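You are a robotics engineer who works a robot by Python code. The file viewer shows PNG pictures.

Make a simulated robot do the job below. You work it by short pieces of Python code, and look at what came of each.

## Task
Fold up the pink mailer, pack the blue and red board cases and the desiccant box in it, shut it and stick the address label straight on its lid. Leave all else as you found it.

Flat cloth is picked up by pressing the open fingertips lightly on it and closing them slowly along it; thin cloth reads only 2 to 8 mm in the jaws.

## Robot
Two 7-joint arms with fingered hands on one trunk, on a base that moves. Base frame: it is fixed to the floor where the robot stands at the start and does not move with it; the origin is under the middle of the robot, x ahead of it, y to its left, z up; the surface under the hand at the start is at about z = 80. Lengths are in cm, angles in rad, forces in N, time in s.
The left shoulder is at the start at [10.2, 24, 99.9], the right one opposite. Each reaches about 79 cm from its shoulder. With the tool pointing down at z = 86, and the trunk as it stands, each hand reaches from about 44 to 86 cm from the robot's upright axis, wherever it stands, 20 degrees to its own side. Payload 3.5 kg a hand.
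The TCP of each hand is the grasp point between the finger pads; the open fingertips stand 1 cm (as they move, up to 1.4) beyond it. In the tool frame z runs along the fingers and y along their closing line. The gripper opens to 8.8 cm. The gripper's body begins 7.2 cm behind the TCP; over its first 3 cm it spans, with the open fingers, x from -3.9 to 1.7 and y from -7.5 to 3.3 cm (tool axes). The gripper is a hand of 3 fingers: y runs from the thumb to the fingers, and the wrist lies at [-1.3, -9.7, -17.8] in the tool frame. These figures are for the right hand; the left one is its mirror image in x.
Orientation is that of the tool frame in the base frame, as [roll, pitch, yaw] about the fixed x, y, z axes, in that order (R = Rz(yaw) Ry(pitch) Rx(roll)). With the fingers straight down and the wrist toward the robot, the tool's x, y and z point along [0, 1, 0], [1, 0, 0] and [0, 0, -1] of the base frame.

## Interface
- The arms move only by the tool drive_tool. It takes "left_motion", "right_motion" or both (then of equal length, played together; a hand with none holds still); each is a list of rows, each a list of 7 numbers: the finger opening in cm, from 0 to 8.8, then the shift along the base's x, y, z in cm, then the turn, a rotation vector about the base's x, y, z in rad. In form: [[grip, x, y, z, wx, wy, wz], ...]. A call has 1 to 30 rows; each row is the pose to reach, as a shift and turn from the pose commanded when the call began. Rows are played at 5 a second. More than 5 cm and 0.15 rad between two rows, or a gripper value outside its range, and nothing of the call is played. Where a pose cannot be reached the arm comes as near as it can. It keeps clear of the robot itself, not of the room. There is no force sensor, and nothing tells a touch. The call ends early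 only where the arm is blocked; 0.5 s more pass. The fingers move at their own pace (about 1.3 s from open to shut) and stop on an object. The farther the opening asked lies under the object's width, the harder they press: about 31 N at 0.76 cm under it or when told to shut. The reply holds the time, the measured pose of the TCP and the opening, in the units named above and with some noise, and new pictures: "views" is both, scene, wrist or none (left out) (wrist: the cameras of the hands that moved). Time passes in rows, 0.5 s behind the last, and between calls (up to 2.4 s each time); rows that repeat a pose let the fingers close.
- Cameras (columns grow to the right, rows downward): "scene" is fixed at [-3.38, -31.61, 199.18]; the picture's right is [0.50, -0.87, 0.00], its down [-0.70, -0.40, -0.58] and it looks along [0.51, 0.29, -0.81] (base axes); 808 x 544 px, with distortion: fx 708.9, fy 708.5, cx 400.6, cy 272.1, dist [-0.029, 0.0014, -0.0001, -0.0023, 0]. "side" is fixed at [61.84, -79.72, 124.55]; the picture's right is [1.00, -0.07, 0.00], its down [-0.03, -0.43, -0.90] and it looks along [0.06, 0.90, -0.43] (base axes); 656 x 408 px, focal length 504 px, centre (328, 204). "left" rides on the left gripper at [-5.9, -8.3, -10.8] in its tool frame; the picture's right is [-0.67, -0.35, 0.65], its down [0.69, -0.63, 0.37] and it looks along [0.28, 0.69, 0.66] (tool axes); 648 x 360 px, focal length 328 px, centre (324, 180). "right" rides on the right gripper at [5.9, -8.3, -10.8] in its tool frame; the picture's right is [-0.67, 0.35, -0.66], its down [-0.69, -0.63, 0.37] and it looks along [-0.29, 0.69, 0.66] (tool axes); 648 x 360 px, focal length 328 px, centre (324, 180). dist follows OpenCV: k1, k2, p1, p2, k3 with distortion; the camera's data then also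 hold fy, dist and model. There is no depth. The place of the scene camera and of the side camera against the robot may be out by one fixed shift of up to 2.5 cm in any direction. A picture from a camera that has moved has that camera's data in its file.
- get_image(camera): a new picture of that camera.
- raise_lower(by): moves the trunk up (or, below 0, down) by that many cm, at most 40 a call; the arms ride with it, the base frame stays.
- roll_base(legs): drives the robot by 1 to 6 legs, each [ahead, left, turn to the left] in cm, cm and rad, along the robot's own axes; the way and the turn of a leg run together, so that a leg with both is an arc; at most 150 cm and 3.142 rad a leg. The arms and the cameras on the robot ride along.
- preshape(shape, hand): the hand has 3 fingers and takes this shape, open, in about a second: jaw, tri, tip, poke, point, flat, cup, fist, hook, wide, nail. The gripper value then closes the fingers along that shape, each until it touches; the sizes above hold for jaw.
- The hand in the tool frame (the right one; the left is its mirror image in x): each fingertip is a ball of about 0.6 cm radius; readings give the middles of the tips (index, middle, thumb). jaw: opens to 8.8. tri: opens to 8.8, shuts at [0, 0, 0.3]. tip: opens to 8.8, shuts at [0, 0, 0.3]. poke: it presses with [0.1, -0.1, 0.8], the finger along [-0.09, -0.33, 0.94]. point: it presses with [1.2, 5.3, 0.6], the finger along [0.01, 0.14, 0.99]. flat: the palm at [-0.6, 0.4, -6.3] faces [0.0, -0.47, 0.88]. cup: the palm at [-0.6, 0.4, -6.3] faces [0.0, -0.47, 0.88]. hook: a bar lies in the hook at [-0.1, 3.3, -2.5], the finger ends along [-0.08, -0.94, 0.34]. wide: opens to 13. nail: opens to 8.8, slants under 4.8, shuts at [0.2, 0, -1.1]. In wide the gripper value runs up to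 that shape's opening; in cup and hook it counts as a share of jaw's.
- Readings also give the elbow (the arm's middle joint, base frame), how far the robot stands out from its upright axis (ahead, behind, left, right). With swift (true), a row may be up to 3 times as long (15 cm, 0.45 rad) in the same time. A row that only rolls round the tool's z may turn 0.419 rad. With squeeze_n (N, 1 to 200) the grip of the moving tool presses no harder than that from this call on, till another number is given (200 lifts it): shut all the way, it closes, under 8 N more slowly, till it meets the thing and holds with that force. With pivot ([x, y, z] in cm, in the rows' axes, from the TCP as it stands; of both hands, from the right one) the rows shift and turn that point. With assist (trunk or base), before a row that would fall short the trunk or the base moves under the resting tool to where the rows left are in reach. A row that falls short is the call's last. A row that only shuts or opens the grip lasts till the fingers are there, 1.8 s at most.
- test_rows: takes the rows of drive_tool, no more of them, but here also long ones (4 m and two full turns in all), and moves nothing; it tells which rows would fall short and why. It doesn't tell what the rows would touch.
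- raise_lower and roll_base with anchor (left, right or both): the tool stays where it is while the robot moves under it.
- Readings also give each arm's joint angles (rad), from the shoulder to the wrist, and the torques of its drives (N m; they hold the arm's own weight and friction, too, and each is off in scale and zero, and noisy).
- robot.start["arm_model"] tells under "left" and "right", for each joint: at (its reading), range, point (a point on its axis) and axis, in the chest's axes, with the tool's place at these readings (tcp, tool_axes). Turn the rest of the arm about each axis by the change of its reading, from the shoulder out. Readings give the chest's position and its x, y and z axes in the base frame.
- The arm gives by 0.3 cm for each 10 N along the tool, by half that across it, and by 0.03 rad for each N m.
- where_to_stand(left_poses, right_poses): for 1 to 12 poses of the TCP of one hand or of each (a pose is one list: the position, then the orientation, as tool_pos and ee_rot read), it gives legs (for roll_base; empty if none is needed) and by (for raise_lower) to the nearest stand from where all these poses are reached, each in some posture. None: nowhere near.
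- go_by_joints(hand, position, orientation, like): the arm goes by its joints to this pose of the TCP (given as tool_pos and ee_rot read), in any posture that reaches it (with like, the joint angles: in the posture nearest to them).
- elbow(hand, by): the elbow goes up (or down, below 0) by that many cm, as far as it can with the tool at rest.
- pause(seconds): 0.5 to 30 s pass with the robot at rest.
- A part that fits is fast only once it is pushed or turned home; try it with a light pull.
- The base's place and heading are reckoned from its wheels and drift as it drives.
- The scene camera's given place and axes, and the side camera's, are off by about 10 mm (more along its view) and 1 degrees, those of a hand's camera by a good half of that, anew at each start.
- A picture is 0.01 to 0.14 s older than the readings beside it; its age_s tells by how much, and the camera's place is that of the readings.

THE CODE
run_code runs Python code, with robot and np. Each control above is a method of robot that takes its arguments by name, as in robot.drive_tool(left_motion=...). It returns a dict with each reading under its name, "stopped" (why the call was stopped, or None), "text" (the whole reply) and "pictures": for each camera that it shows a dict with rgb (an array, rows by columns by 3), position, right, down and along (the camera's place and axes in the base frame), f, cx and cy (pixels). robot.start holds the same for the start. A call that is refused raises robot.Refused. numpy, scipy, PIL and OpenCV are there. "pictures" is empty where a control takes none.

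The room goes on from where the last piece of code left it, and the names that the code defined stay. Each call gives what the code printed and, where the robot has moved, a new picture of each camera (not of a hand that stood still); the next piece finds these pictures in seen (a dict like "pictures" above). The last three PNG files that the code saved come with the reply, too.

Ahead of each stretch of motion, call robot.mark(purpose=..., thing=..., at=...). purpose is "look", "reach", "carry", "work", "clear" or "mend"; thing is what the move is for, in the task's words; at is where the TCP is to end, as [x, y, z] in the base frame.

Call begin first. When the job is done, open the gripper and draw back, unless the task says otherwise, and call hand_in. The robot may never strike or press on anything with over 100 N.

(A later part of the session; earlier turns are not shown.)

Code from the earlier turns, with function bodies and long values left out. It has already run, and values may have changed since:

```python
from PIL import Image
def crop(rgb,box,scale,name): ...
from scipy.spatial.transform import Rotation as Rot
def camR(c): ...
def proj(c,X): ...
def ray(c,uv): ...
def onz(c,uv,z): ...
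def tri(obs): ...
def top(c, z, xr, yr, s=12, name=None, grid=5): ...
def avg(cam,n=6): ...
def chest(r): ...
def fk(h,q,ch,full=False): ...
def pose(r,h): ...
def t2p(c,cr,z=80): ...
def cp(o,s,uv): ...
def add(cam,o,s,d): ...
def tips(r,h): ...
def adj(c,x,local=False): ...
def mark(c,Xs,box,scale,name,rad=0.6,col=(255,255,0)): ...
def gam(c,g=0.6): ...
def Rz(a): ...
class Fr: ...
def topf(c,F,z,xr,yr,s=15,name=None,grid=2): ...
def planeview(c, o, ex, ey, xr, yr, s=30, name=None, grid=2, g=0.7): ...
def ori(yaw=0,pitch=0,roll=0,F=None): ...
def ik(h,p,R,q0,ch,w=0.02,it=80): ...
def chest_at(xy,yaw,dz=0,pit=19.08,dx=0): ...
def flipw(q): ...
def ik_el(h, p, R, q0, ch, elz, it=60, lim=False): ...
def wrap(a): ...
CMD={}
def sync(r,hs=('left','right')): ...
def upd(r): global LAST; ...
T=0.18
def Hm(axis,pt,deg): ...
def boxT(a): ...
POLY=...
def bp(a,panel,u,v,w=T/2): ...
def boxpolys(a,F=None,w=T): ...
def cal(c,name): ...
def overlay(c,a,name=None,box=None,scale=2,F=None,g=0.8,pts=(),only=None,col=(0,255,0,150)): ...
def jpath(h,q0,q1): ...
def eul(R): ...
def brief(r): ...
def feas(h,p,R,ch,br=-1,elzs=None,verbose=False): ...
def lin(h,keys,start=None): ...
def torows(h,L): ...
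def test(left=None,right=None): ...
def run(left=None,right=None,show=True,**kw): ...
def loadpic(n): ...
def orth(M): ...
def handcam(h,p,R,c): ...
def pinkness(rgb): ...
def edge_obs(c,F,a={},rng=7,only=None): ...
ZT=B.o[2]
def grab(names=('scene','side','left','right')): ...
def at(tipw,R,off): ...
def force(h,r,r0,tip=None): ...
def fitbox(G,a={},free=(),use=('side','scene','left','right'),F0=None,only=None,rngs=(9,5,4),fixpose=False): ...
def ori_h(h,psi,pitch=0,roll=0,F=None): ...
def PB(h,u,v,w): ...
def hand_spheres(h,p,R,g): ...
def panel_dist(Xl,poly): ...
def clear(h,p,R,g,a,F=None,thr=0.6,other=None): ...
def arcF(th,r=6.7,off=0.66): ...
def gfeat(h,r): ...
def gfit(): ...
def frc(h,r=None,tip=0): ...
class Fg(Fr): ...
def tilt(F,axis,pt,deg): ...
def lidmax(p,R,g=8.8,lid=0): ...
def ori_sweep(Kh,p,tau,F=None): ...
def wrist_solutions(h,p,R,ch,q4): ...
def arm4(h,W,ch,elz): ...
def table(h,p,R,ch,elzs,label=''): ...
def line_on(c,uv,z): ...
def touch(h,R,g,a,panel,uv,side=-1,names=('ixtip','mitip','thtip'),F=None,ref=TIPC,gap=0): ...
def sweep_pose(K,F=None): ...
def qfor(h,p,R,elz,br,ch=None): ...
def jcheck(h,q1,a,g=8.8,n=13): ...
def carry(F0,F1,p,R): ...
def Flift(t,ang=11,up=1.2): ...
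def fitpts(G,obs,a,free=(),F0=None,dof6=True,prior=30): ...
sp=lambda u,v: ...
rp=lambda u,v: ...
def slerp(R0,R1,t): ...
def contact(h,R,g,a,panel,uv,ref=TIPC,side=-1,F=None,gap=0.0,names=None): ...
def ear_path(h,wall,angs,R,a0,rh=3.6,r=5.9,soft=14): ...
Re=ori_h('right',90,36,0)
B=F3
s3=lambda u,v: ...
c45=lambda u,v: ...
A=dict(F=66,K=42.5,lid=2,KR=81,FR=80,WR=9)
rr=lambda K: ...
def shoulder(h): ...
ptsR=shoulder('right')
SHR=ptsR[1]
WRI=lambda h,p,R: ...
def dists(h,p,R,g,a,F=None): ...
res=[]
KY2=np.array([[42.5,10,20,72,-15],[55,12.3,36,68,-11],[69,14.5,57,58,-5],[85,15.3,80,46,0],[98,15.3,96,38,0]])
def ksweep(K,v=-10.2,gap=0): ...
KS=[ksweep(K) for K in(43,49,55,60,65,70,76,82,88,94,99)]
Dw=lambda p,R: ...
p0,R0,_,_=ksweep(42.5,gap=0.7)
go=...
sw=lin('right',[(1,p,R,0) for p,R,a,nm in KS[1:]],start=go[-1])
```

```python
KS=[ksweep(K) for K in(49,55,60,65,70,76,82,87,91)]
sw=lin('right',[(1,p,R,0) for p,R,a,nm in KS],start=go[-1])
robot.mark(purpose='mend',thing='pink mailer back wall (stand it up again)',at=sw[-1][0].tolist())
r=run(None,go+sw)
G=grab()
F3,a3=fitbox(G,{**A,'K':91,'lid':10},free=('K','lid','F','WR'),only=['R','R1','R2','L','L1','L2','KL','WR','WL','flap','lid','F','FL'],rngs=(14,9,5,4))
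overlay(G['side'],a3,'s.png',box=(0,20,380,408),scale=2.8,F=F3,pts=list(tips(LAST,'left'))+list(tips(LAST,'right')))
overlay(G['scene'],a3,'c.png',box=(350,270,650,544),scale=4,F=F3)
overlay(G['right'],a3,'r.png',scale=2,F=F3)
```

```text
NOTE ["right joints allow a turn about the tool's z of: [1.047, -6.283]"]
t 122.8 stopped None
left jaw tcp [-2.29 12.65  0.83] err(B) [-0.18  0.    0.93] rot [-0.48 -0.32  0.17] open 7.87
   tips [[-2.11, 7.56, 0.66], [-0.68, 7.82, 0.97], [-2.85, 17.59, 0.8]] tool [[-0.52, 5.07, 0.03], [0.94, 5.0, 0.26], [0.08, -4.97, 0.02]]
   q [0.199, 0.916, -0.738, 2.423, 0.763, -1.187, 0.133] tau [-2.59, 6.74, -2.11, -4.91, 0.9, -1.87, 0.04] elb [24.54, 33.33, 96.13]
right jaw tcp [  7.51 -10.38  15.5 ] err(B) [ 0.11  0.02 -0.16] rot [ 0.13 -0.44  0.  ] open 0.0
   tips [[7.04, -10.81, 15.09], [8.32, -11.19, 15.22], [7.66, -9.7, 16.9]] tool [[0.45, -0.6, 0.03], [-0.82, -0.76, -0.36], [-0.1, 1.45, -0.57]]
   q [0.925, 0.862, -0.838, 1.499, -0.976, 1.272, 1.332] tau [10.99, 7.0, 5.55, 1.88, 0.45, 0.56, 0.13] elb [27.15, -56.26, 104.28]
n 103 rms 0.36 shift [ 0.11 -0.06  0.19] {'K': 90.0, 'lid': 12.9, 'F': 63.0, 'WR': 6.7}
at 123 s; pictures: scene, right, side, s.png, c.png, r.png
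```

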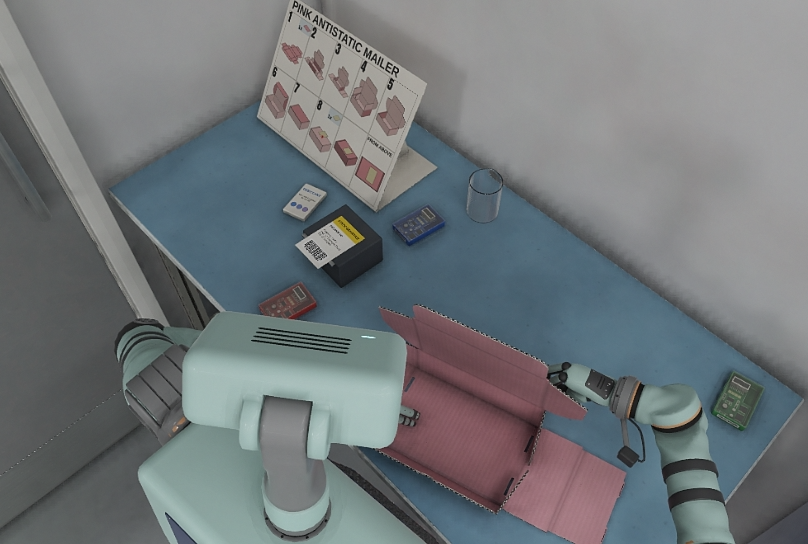

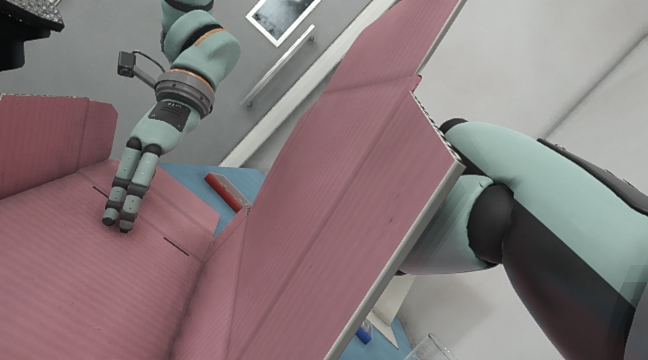

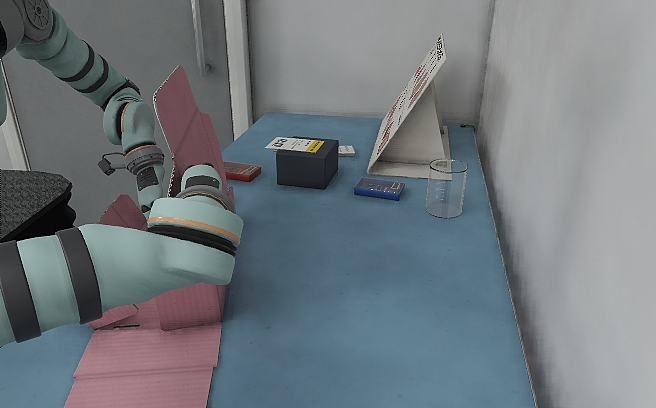

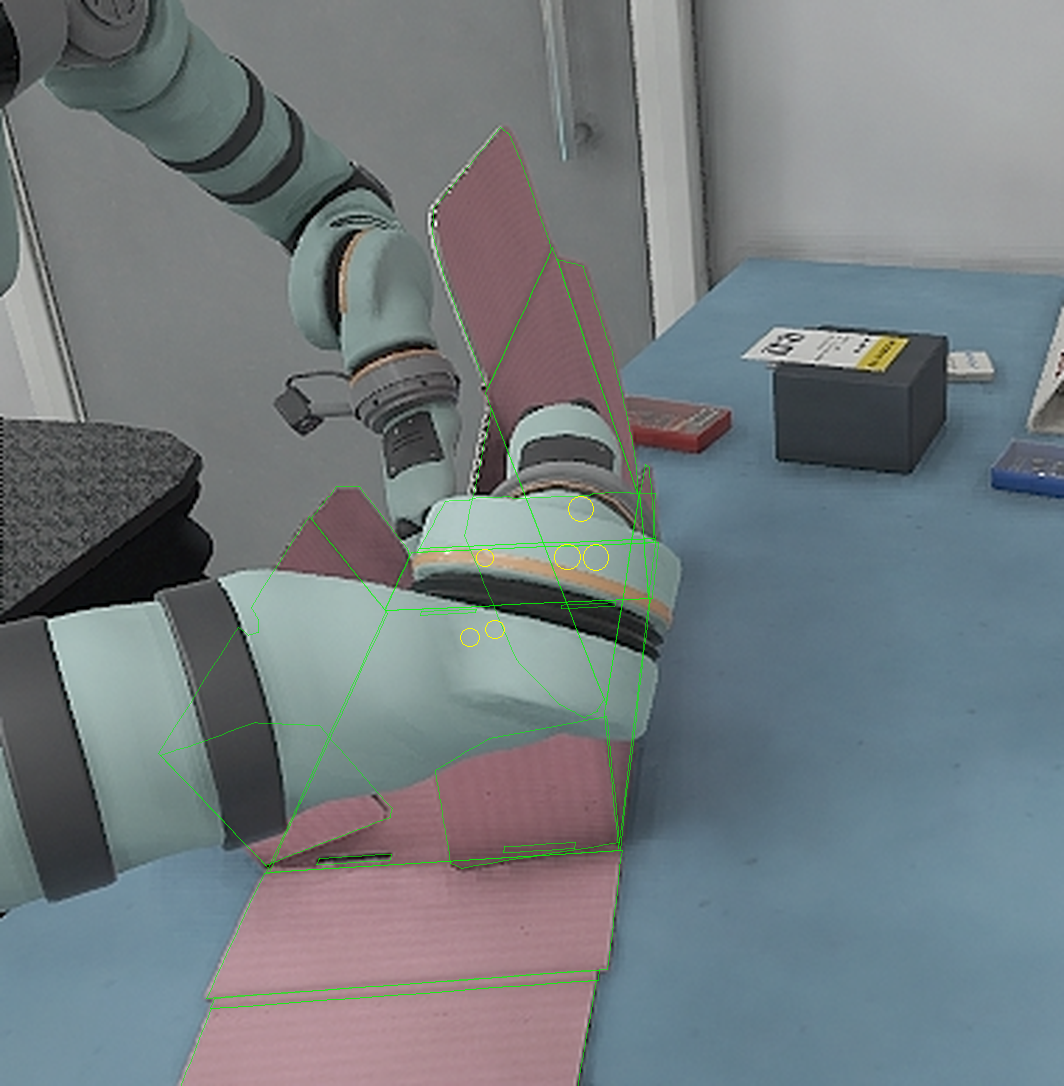

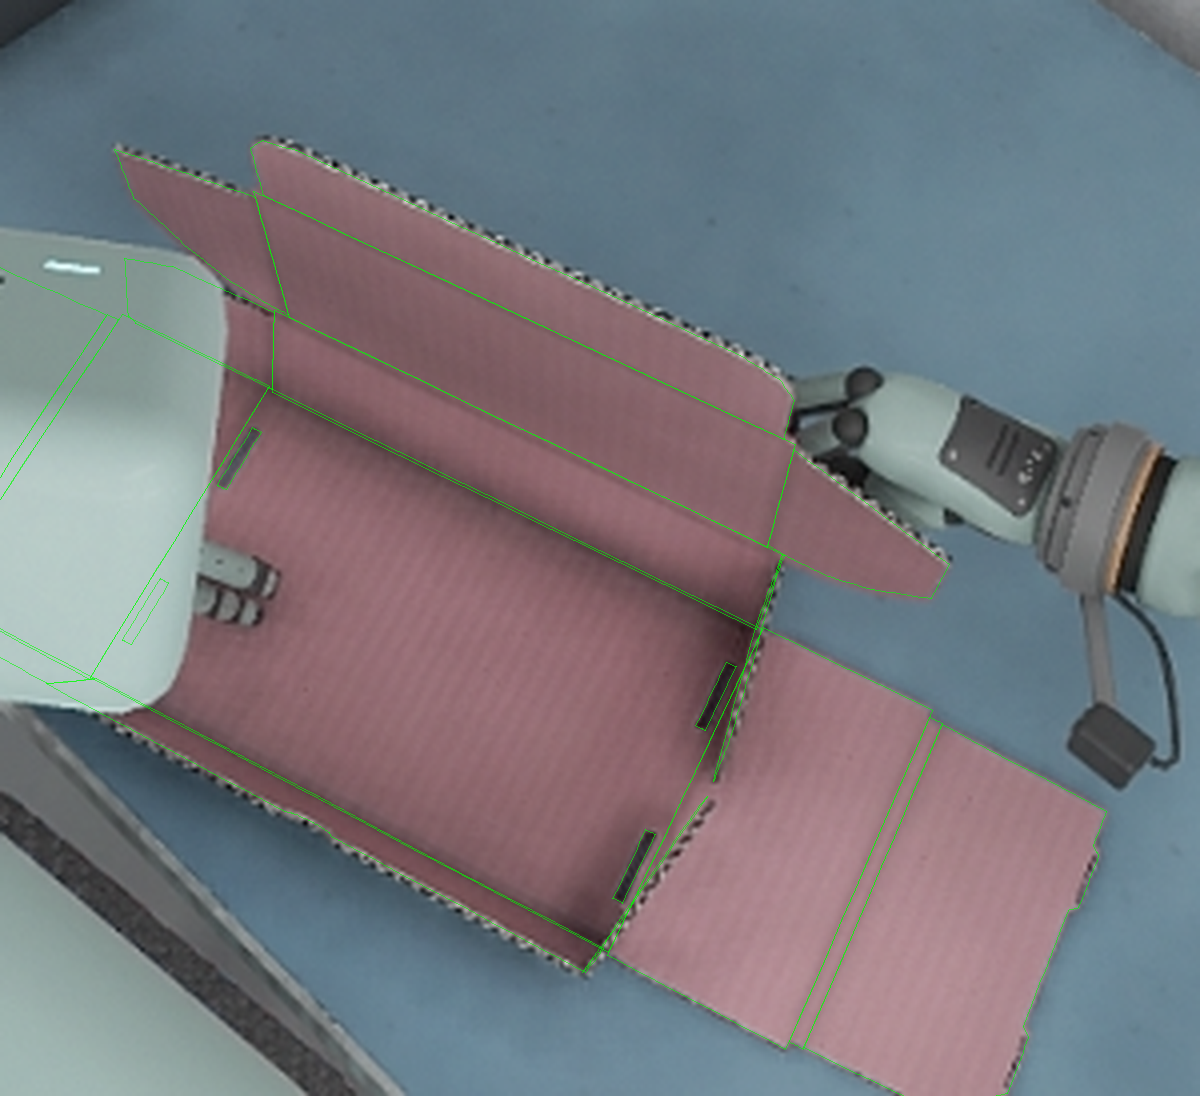

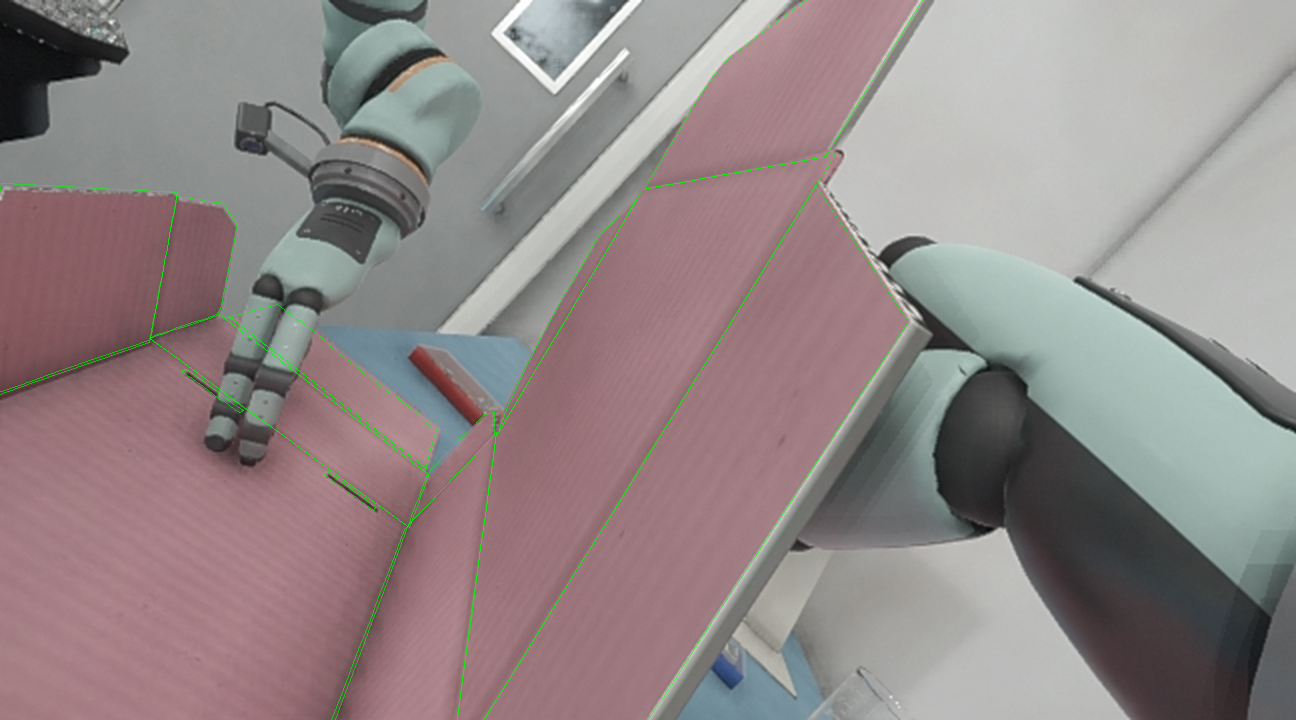

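```python
B=F3
A=dict(F=63,K=80,lid=13,KR=82,FR=78,WR=7)
def wall_pinch(h,a,panel,uv,down,ysign,lean=0,F=None):
    """tool z along +-panel axis 'down' (vector in panel frame), tool y = ysign*inner normal, lean about tool y"""
    F=F or B; M=boxT(a)[panel]; z=F.R@M[:3,:3]@np.array(down,float); y=ysign*F.R@M[:3,2]
    R=np.c_[np.cross(y,z),y,z]@Rot.from_euler('y',lean,degrees=True).as_matrix()
    return F.w((M@np.array([uv[0],uv[1],T/2,1]))[:3])-R@np.array([0,0,0.3]),R
for lean in(20,-20):
    p,R=wall_pinch('left',{**A,'F':86},'F',(-8.05-5.7,3.3),(1,0,0),-1,lean); print(lean,B.l(p),B.l(WRI('left',p,R))); table('left',p,R,chest(LAST),[100,105,110])
    p,R=wall_pinch('left',A,'F',(-8.05-5.7,3.3),(1,0,0),-1,lean); print(lean,B.l(p),B.l(WRI('left',p,R))); table('left',p,R,chest(LAST),[100,105,110])
Rf=ori_h('right',90,0,0)
table('right',B.w((-2,-21.5,0.8)),Rf,chest(LAST),[95,100,105,110])
table('right',B.w((-2,-12,3.5)),Rf,chest(LAST),[95,100,105,110])
table('right',B.w((-2,-25,3.5)),ori_h('right',90,30,0),chest(LAST),[95,100,105,110])
table('right',B.w((-2,-8,13)),ori_h('right',90,30,0),chest(LAST),[95,100,105,110])
print(robot.start['arm_model']['right'])
```

```text
20 [-8.47  3.4   6.06] [ 0.01  8.27 23.86]
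 | 100 j4=2.1 N[2.1 -1.7 -1.1] P[-2.1 1.7 0.9] | 105 j4=2.1 N[2.1 -1.5 -1.3] P[-1.9 1.5 1.0] | 110 j4=2.1 N[2.2 -1.2 -1.4] P[-1.7 1.2 1.1]
20 [-10.77   3.4    5.42] [-9.92  8.27 25.12]
 | 100 j4=2.4 N[1.6 -1.8 -0.8] P[-2.6 1.8 1.2] | 105 j4=2.4 N[1.6 -1.5 -0.8] P[-2.5 1.5 1.4] | 110 j4=2.4 N[1.5 -1.3 -0.8] P[-2.4 1.3 1.6]
-20 [-8.47  3.2   6.06] [ 0.07 -4.11 22.98]
 | 100 j4=1.7 N[2.6 -2.5 -0.2] P[-2.5 2.5 0.9] | 105 j4=1.7 N[2.5 -2.2 -0.5] P[-2.1 2.2 1.2] | 110 j4=1.7 N[2.5 -1.9 -0.7] P[-1.8 1.9 1.2]
-20 [-10.77   3.2    5.42] [-9.51 -4.11 24.33]
 | 100 j4=2.0 N[2.3 -2.5 0.1] P[-2.8 2.5 1.2] | 105 j4=2.0 N[2.2 -2.2 -0.1] P[-2.4 2.2 1.5] | 110 j4=2.0 N[2.2 -1.9 -0.3] P[-2.2 1.9 1.7]
 | 95 j4=1.8 N[2.0 -1.8 -0.6] P[-2.3 1.8 1.4] | 100 j4=1.8 N[2.0 -1.5 -0.7] P[-2.0 1.5 1.6] | 105 j4=1.8 N[2.1 -1.2 -0.8] P[-1.7 1.2 1.6] | 110 j4=1.8 N[2.2 -1.0 -1.0] P[-1.5 1.0 1.7]
 | 95 j4=1.9 N[1.9 -1.7 -0.3] P[-2.3 1.7 1.8] | 100 j4=1.9 N[1.9 -1.4 -0.4] P[-2.1 1.4 1.9] | 105 j4=2.0 N[1.9 -1.2 -0.5] P[-1.9 1.2 2.0] | 110 j4=2.0 N[2.0 -0.9 -0.6] P[-1.7 0.9 2.1]
 | 95 j4=1.5 N[2.6 -1.9 -0.9] P[-1.8 1.9 1.0] | 100 j4=1.5 N[2.7 -1.6 -1.2] P[-1.4 1.6 1.0] | 105 j4=1.5 N[2.9 -1.4 -1.4] P[-1.1 1.4 0.9] | 110 j4=1.5 N[-3.1 -1.3 -1.7] P[-0.7 1.3 0.7]
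 | 95 j4=2.0 N[2.2 -1.5 -0.5] P[-1.8 1.5 1.7] | 100 j4=2.0 N[2.3 -1.2 -0.7] P[-1.5 1.2 1.8] | 105 j4=2.0 N[2.4 -1.0 -0.9] P[-1.2 1.0 1.7] | 110 j4=2.0 N[2.7 -0.8 -1.2] P[-0.9 0.8 1.6]
{'at': [2.64697, 0.74072, -1.50098, 1.84656, -2.00765, 1.79263, -2.03715], 'range': [[-1.15192, 2.96706], [-0.40143, 2.56563], [-2.56563, 2.56563], [0.03491, 2.51327], [-2.86234, 2.86234], [-2.86234, 2.86234], [-3.00197, 3.00197]], 'point': [[3.62, -17.47, 0.0], [4.56, -23.11, 3.58], [8.41, -24.67, 11.6], [17.8, -25.49, 30.67], [19.26, -16.13, 32.12], [19.62, 3.17, 29.76], [24.19, 3.18, 26.7]], 'axis': [[-0.0005, -0.9558, 0.294], [0.8818, -0.1391, -0.4506], [0.4263, -0.1735, 0.8878], [-0.8937, 0.0708, 0.443], [0.0184, 0.9924, -0.1216], [-0.015, 0.3916, -0.92], [0.831, 0.0023, -0.5562]], 'slides': [False, False, False, False, False, False, False], 'tcp': [34.62, 4.48, 16.16], 'tool_axes': [[-0.0011, 1.0, 0.0025], [0.9444, 0.0002, 0.3289], [0.3289, 0.0027, -0.9444]]}
at 123 s; pictures: none, as the robot has not moved
```

```python
def fpinch(Fa,Fo=None,v=3.3,r=5.7,F=None):
    p,_=wall_pinch('left',{**A,'F':Fa},'F',(-8.05-r,v),(1,0,0),-1,18,F); _,R=wall_pinch('left',{**A,'F':Fo or Fa},'F',(-8.05-r,v),(1,0,0),-1,18,F); return p,R
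pP,RP=fpinch(63,70)
pr,Rr=CMD['right']; pl,Rl=CMD['left']
Rp=lin('right',[(1,B.w((9.8,-11.5,15.4)),Rr,0),(1,B.w((11.2,-15,14.8)),slerp(Rr,Rf,0.05),0),(1,B.w((11.2,-19,13.5)),slerp(Rr,Rf,0.15),0),(1,B.w((9.8,-22.2,11.5)),slerp(Rr,Rf,0.3),1),(1,B.w((6.3,-23.2,9.2)),slerp(Rr,Rf,0.48),3),(1,B.w((2.6,-23,7)),slerp(Rr,Rf,0.66),5.5),(1,B.w((-0.5,-22.3,4.8)),slerp(Rr,Rf,0.84),8),(1,B.w((-2,-21.7,2.8)),Rf,8.8),(2,B.w((-2,-21.5,1.1)),Rf,8.8),(2,B.w((-2,-21.5,-0.1)),Rf,8.8)])
wd=B.R@boxT(A)['F'][:3,:3]@np.array([-1,0,0.])
Lp=lin('left',[(2,pl,Rl,8.8),(1,pl+[0,0,2.5],Rl,8.8),(2,B.w((-3,12,8.5)),slerp(Rl,RP,0.12),8),(5,B.w((-6.5,8.5,12)),slerp(Rl,RP,0.52),5.5),(4,B.w((-10.6,5.3,11.6)),slerp(Rl,RP,0.86),4),(2,pP-RP[:,2]*3.6+B.R@[-0.5,0,0],RP,3.5),(2,pP,RP,3.5)])
n=max(len(Lp),len(Rp)); print(len(Lp),len(Rp))
for i in range(n):
    l=Lp[min(i,len(Lp)-1)]; r_=Rp[min(i,len(Rp)-1)]
    print(i,B.l(l[0]).round(1),clear('left',*l,A,thr=0.7,other=r_),'|',B.l(r_[0]).round(1),clear('right',*r_,A,thr=0.7))
r=test(Lp,Rp)
```

```text
19 12
0 [-2.2 12.7 -0.1] ['table:ixtip -1.06', 'base:mitip -0.54', 'L:th0 -0.52'] | [  9.8 -11.5  15.4] ['lid:ixtip -0.29', 'WR:ix0 -0.25']
1 [-2.2 12.7 -0.1] ['table:ixtip -1.06', 'base:mitip -0.54', 'L:th0 -0.52'] | [ 11.2 -15.   14.8] []
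2 [-2.2 12.7  2.4] [] | [ 11.2 -19.   13.5] []
3 [-2.6 12.4  5.5] [] | [  9.8 -22.2  11.5] []
4 [-3.  12.   8.5] [] | [  6.3 -23.2   9.2] []
5 [-3.7 11.3  9.2] [] | [  2.6 -23.    7. ] []
6 [-4.4 10.6  9.9] [] | [ -0.5 -22.3   4.8] []
7 [-5.1  9.9 10.6] [] | [ -2.  -21.7   2.8] []
8 [-5.8  9.2 11.3] [] | [ -2.  -21.6   2. ] []
9 [-6.5  8.5 12. ] [] | [ -2.  -21.5   1.1] ['table:ixtip 0.30', 'R:ixtip 0.12', 'R2:thtip 0.15']
10 [-7.3  7.9 11.9] [] | [ -2.  -21.5   0.5] ['table:ixtip -0.30', 'R:ixtip -0.48', 'R2:thtip -0.45']
11 [-8.1  7.2 11.8] [] | [ -2.  -21.5  -0.1] ['table:ixtip -0.90', 'R:ix0 -0.66', 'R2:th0 -0.49']
12 [-9.   6.6 11.8] [] | [ -2.  -21.5  -0.1] ['table:ixtip -0.90', 'R:ix0 -0.66', 'R2:th0 -0.49']
13 [-9.8  5.9 11.7] [] | [ -2.  -21.5  -0.1] ['table:ixtip -0.90', 'R:ix0 -0.66', 'R2:th0 -0.49']
14 [-10.6   5.3  11.6] [] | [ -2.  -21.5  -0.1] ['table:ixtip -0.90', 'R:ix0 -0.66', 'R2:th0 -0.49']
15 [-11.5   4.9  10.1] [] | [ -2.  -21.5  -0.1] ['table:ixtip -0.90', 'R:ix0 -0.66', 'R2:th0 -0.49']
16 [-12.4   4.5   8.6] [] | [ -2.  -21.5  -0.1] ['table:ixtip -0.90', 'R:ix0 -0.66', 'R2:th0 -0.49']
17 [-11.6   3.9   7. ] [] | [ -2.  -21.5  -0.1] ['table:ixtip -0.90', 'R:ix0 -0.66', 'R2:th0 -0.49']
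18 [-10.8   3.4   5.4] [] | [ -2.  -21.5  -0.1] ['table:ixtip -0.90', 'R:ix0 -0.66', 'R2:th0 -0.49']
left hand would fall short: row 5, 6, 7, 8, 9, 10, 11, 12, 13, 14, 15, 16 (row 5: joint 4 at its end (1 is at the shoulder); short by 2.9 cm and 0.087 rad; another posture of the arm reaches the last pose; with assist the robot looks for a place from which the rows are in reach)
left fingertips at the last pose, as now bent (base frame): [[27.9, -11.7, 83.4], [28.0, -13.1, 83.7], [37.3, -12.0, 87.2]]
right fingertips at the last pose, as now bent (base frame): [[41.7, -37.3, 79.9], [42.9, -37.4, 80.1], [42.2, -35.2, 80.6]]
at 125 s; pictures: scene, side
```

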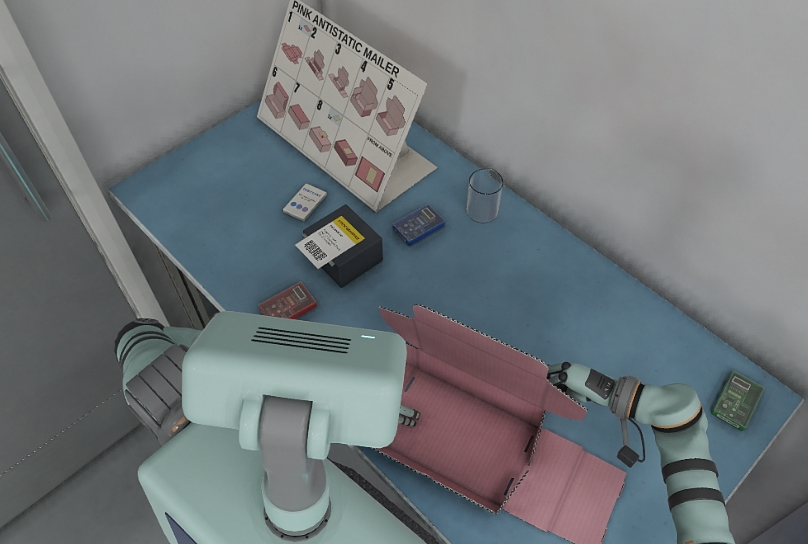

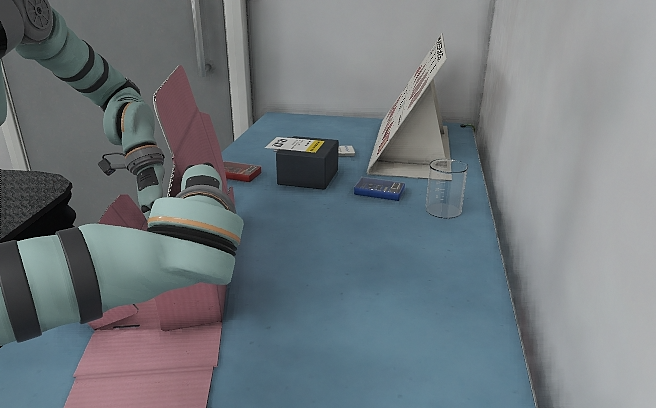

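```python
SH={h:shoulder(h)[1] for h in('left','right')}
Dw=lambda h,p,R:round(float(np.linalg.norm(WRI(h,p,R)-SH[h])),1)
print('now',Dw('left',*CMD['left']))
def fpinch(Fa,Fo=None,v=3.3,r=5.7,F=None,lean=14):
    p,_=wall_pinch('left',{**A,'F':Fa},'F',(-8.05-r,v),(1,0,0),-1,lean,F); _,R=wall_pinch('left',{**A,'F':Fo or Fa},'F',(-8.05-r,v),(1,0,0),-1,lean,F); return p,R
pP,RP=fpinch(63,73)
Lp=lin('left',[(1,pl+[0,0,0.5],Rl,8.8),(1,B.w((-1.8,11.8,2.6)),ori_h('left',86,0,-16),8.8),(3,B.w((-1.8,8,6.5)),ori_h('left',106,0,-5),7),(6,B.w((-5,4.5,10.3)),ori_h('left',152,0,0),4.5),(3,B.w((-10.0,3.6,10.6)),fpinch(63,85,lean=6)[1],3.6),(1,B.w((-11.8,3.5,8.9)),fpinch(63,80,lean=9)[1],3.6),(2,pP,RP,3.6)])
n=max(len(Lp),len(Rp)); print(len(Lp),len(Rp))
for i in range(n):
    l=Lp[min(i,len(Lp)-1)]; r_=Rp[min(i,len(Rp)-1)]
    print(i,B.l(l[0]).round(1),Dw('left',*l[:2]),clear('left',*l,A,thr=0.7,other=r_))
r=test(Lp,Rp)
```

```text
now 27.3
18 12
0 [-2.2 12.7  0.4] 26.9 ['table:ixtip -0.56', 'base:ixtip -0.54', 'L:thtip -0.54']
1 [-1.8 11.8  2.6] 27.2 []
2 [-1.8 10.5  3.9] 28.4 []
3 [-1.8  9.3  5.2] 30.0 []
4 [-1.8  8.   6.5] 31.9 []
5 [-2.3  7.4  7.1] 32.8 []
6 [-2.9  6.8  7.8] 33.8 []
7 [-3.4  6.2  8.4] 34.9 []
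8 [-3.9  5.7  9. ] 35.9 ['flap:wrist 0.48']
9 [-4.5  5.1  9.7] 37.0 ['flap:wrist -0.02']
10 [-5.   4.5 10.3] 38.0 ['flap:wrist -0.27']
11 [-6.2  4.3 10.4] 37.4 []
12 [-7.5  4.  10.5] 36.7 []
13 [-8.8  3.8 10.5] 36.0 []
14 [-10.    3.6  10.6] 35.3 []
15 [-11.8   3.5   8.9] 32.6 []
16 [-11.3   3.4   7.2] 32.0 []
17 [-10.8   3.4   5.4] 31.6 []
every row is in reach
left fingertips at the last pose, as now bent (base frame): [[27.7, -11.7, 83.7], [27.9, -13.1, 83.9], [37.3, -12.0, 86.9]]
right fingertips at the last pose, as now bent (base frame): [[41.7, -37.3, 79.9], [42.9, -37.4, 80.1], [42.2, -35.2, 80.6]]
at 127 s; pictures: scene, side
```

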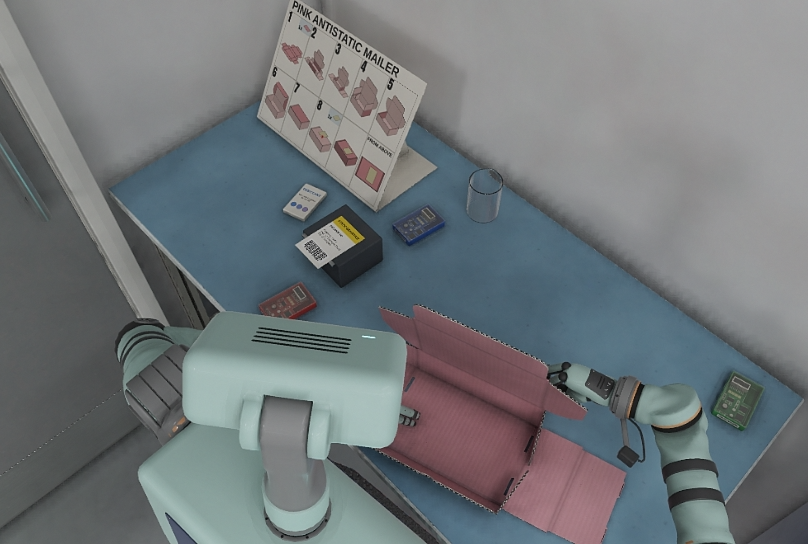

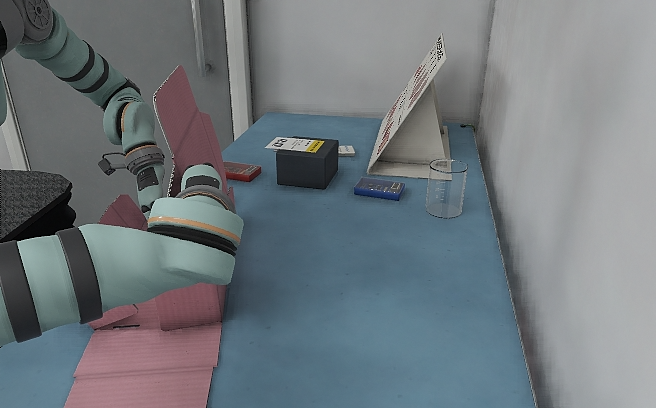

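```python
Lp=lin('left',[(2,pl,Rl,8.8),(1,pl+[0,0,0.6],Rl,8.8),(1,B.w((-2.0,11.6,2.6)),ori_h('left',86,0,-18),8.8),(3,B.w((-2.6,7,6.5)),ori_h('left',106,-2,-12),7),(6,B.w((-6,3.3,10.2)),ori_h('left',152,-10,-8),4.5),(3,B.w((-10.2,3.2,10.5)),fpinch(63,81,lean=6)[1],3.6),(1,B.w((-11.9,3.4,8.9)),fpinch(63,79,lean=9)[1],3.6),(2,pP,RP,3.6)])
ok=True
for i in range(len(Lp)):
    l=Lp[i]; r_=Rp[min(i,len(Rp)-1)]; d=dists('left',*l,{**A,'K':84})
    print(i,B.l(l[0]).round(1),Dw('left',*l[:2]),{k:round(v,1) for k,v in d.items() if v<3 and k in('F','FL','lid','flap','WL')})
r=robot.test_rows(left_motion=torows('left',Lp)); print(r['text'])
```

```text
0 [-2.2 12.7 -0.1] 27.3 {'FL': np.float64(1.8)}
1 [-2.2 12.7 -0.1] 27.3 {'FL': np.float64(1.8)}
2 [-2.2 12.7  0.5] 26.9 {'FL': np.float64(2.2)}
3 [-2.  11.6  2.6] 26.7 {}
4 [-2.2 10.1  3.9] 27.3 {}
5 [-2.4  8.5  5.2] 28.3 {}
6 [-2.6  7.   6.5] 29.5 {}
7 [-3.2  6.4  7.1] 30.1 {}
8 [-3.7  5.8  7.7] 30.8 {}
9 [-4.3  5.1  8.4] 31.5 {}
10 [-4.9  4.5  9. ] 32.2 {'flap': np.float64(2.9)}
11 [-5.4  3.9  9.6] 33.0 {'flap': np.float64(2.7)}
12 [-6.   3.3 10.2] 33.8 {'flap': np.float64(2.7)}
13 [-7.   3.3 10.3] 34.0 {'F': np.float64(2.5)}
14 [-8.1  3.2 10.4] 34.1 {'F': np.float64(2.2)}
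15 [-9.2  3.2 10.4] 34.3 {'F': np.float64(2.1)}
16 [-10.2   3.2  10.5] 34.4 {'F': np.float64(2.4)}
17 [-11.9   3.4   8.9] 32.3 {'F': np.float64(2.3)}
18 [-11.3   3.4   7.2] 31.9 {'F': np.float64(1.5)}
19 [-10.8   3.4   5.4] 31.6 {'F': np.float64(1.6)}
every row is in reach
left fingertips at the last pose, as now bent (base frame): [[27.7, -11.7, 83.7], [27.9, -13.1, 83.9], [37.3, -12.0, 86.9]]
at 129 s; pictures: scene, side
```

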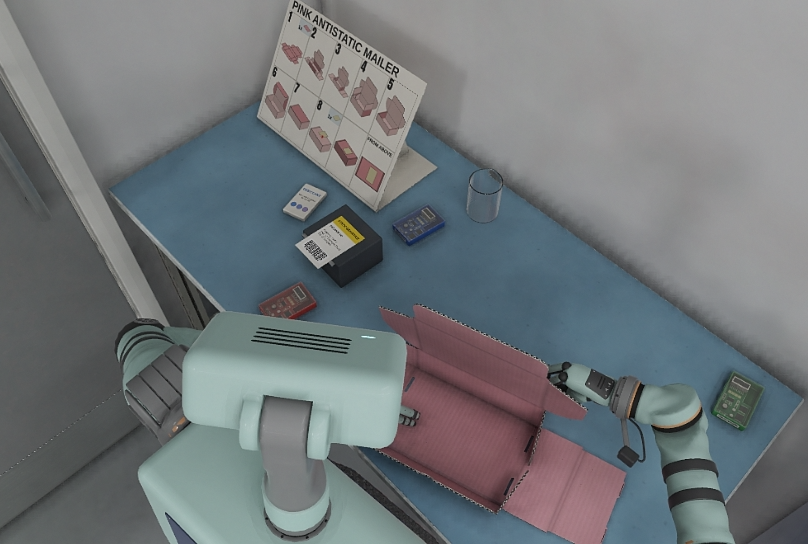

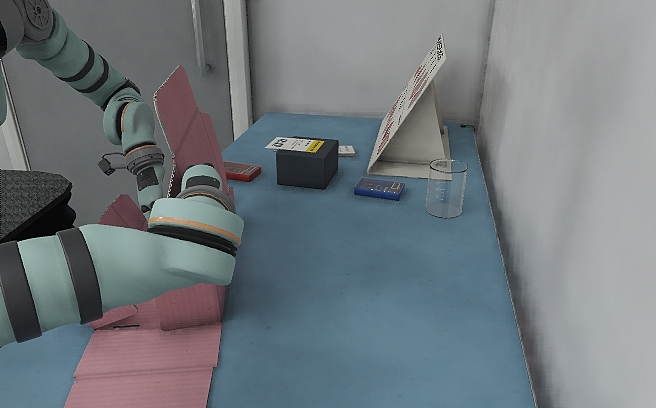

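```python
robot.mark(purpose='reach',thing='pink mailer front wall (left) and right side flap (right)',at=pP.tolist())
r=run(Lp,Rp,squeeze_n=200)
print(frc('right',tip=None))
G=grab()
F3,a3=fitbox(G,A,free=('K','lid','F'),only=['R','R1','R2','L','L1','L2','KL','WR','WL','flap','lid','F','FL'],rngs=(14,9,5,4))
def views(a,F=None,hs=('left','right'),sb=(0,20,380,408),cb=(330,250,670,544)):
    tp=list(tips(LAST,'left'))+list(tips(LAST,'right'))
    overlay(G['side'],a,'s.png',box=sb,scale=1000/max(sb[2]-sb[0],sb[3]-sb[1]),F=F,pts=tp)
    overlay(G['scene'],a,'c.png',box=cb,scale=1100/(cb[2]-cb[0]),F=F)
    ims=[overlay(G[h],a,None,scale=1.7,F=F) for h in hs]
    im=Image.new('RGB',(ims[0].width,sum(i.height for i in ims)))
    for k,i in enumerate(ims): im.paste(i,(0,k*i.height))
    im.save('h.png')
views(a3,F3)
```

```text
NOTE ["left joints allow a turn about the tool's z of: [2.269, -1.396]", "right joints allow a turn about the tool's z of: [1.047, -4.014]"]
t 134.7 stopped None
left jaw tcp [-10.82   3.32   5.33] err(B) [-0.05 -0.05 -0.1 ] rot [ 0.03 -0.02 -0.01] open 3.33
   tips [[-12.93, 3.73, 4.14], [-13.12, 2.36, 4.45], [-8.39, 3.23, 5.83]] tool [[-0.52, 2.37, 0.41], [0.89, 2.46, 0.39], [0.03, -2.47, 0.25]]
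   q [0.96, 0.613, -1.143, 2.251, 1.883, -1.801, -0.803] tau [9.35, 1.94, 5.27, 2.76, 0.23, 0.2, 0.01] elb [41.86, 19.03, 100.43]
right jaw tcp [ -1.85 -21.21   0.79] err(B) [0.15 0.29 0.89] rot [ 0.78 -0.23  0.27] open 8.06
   tips [[-2.44, -16.32, 0.62], [-0.86, -16.0, 0.6], [-1.97, -25.96, 0.51]] tool [[0.57, 4.89, 0.24], [-1.01, 5.2, 0.27], [0.14, -4.75, 0.22]]
   q [0.892, 1.169, -1.152, 1.834, -1.543, 1.058, 1.641] tau [-0.08, 7.09, -3.15, -3.5, -2.55, 0.14, -0.11] elb [21.67, -61.96, 108.62]
[ 1.96  4.24 28.42]
n 165 rms 0.46 shift [-0.06  0.48 -0.49] {'K': 57.4, 'lid': 2.4, 'F': 63.0}
at 135 s; pictures: scene, right, left, side, s.png, c.png, h.png
```

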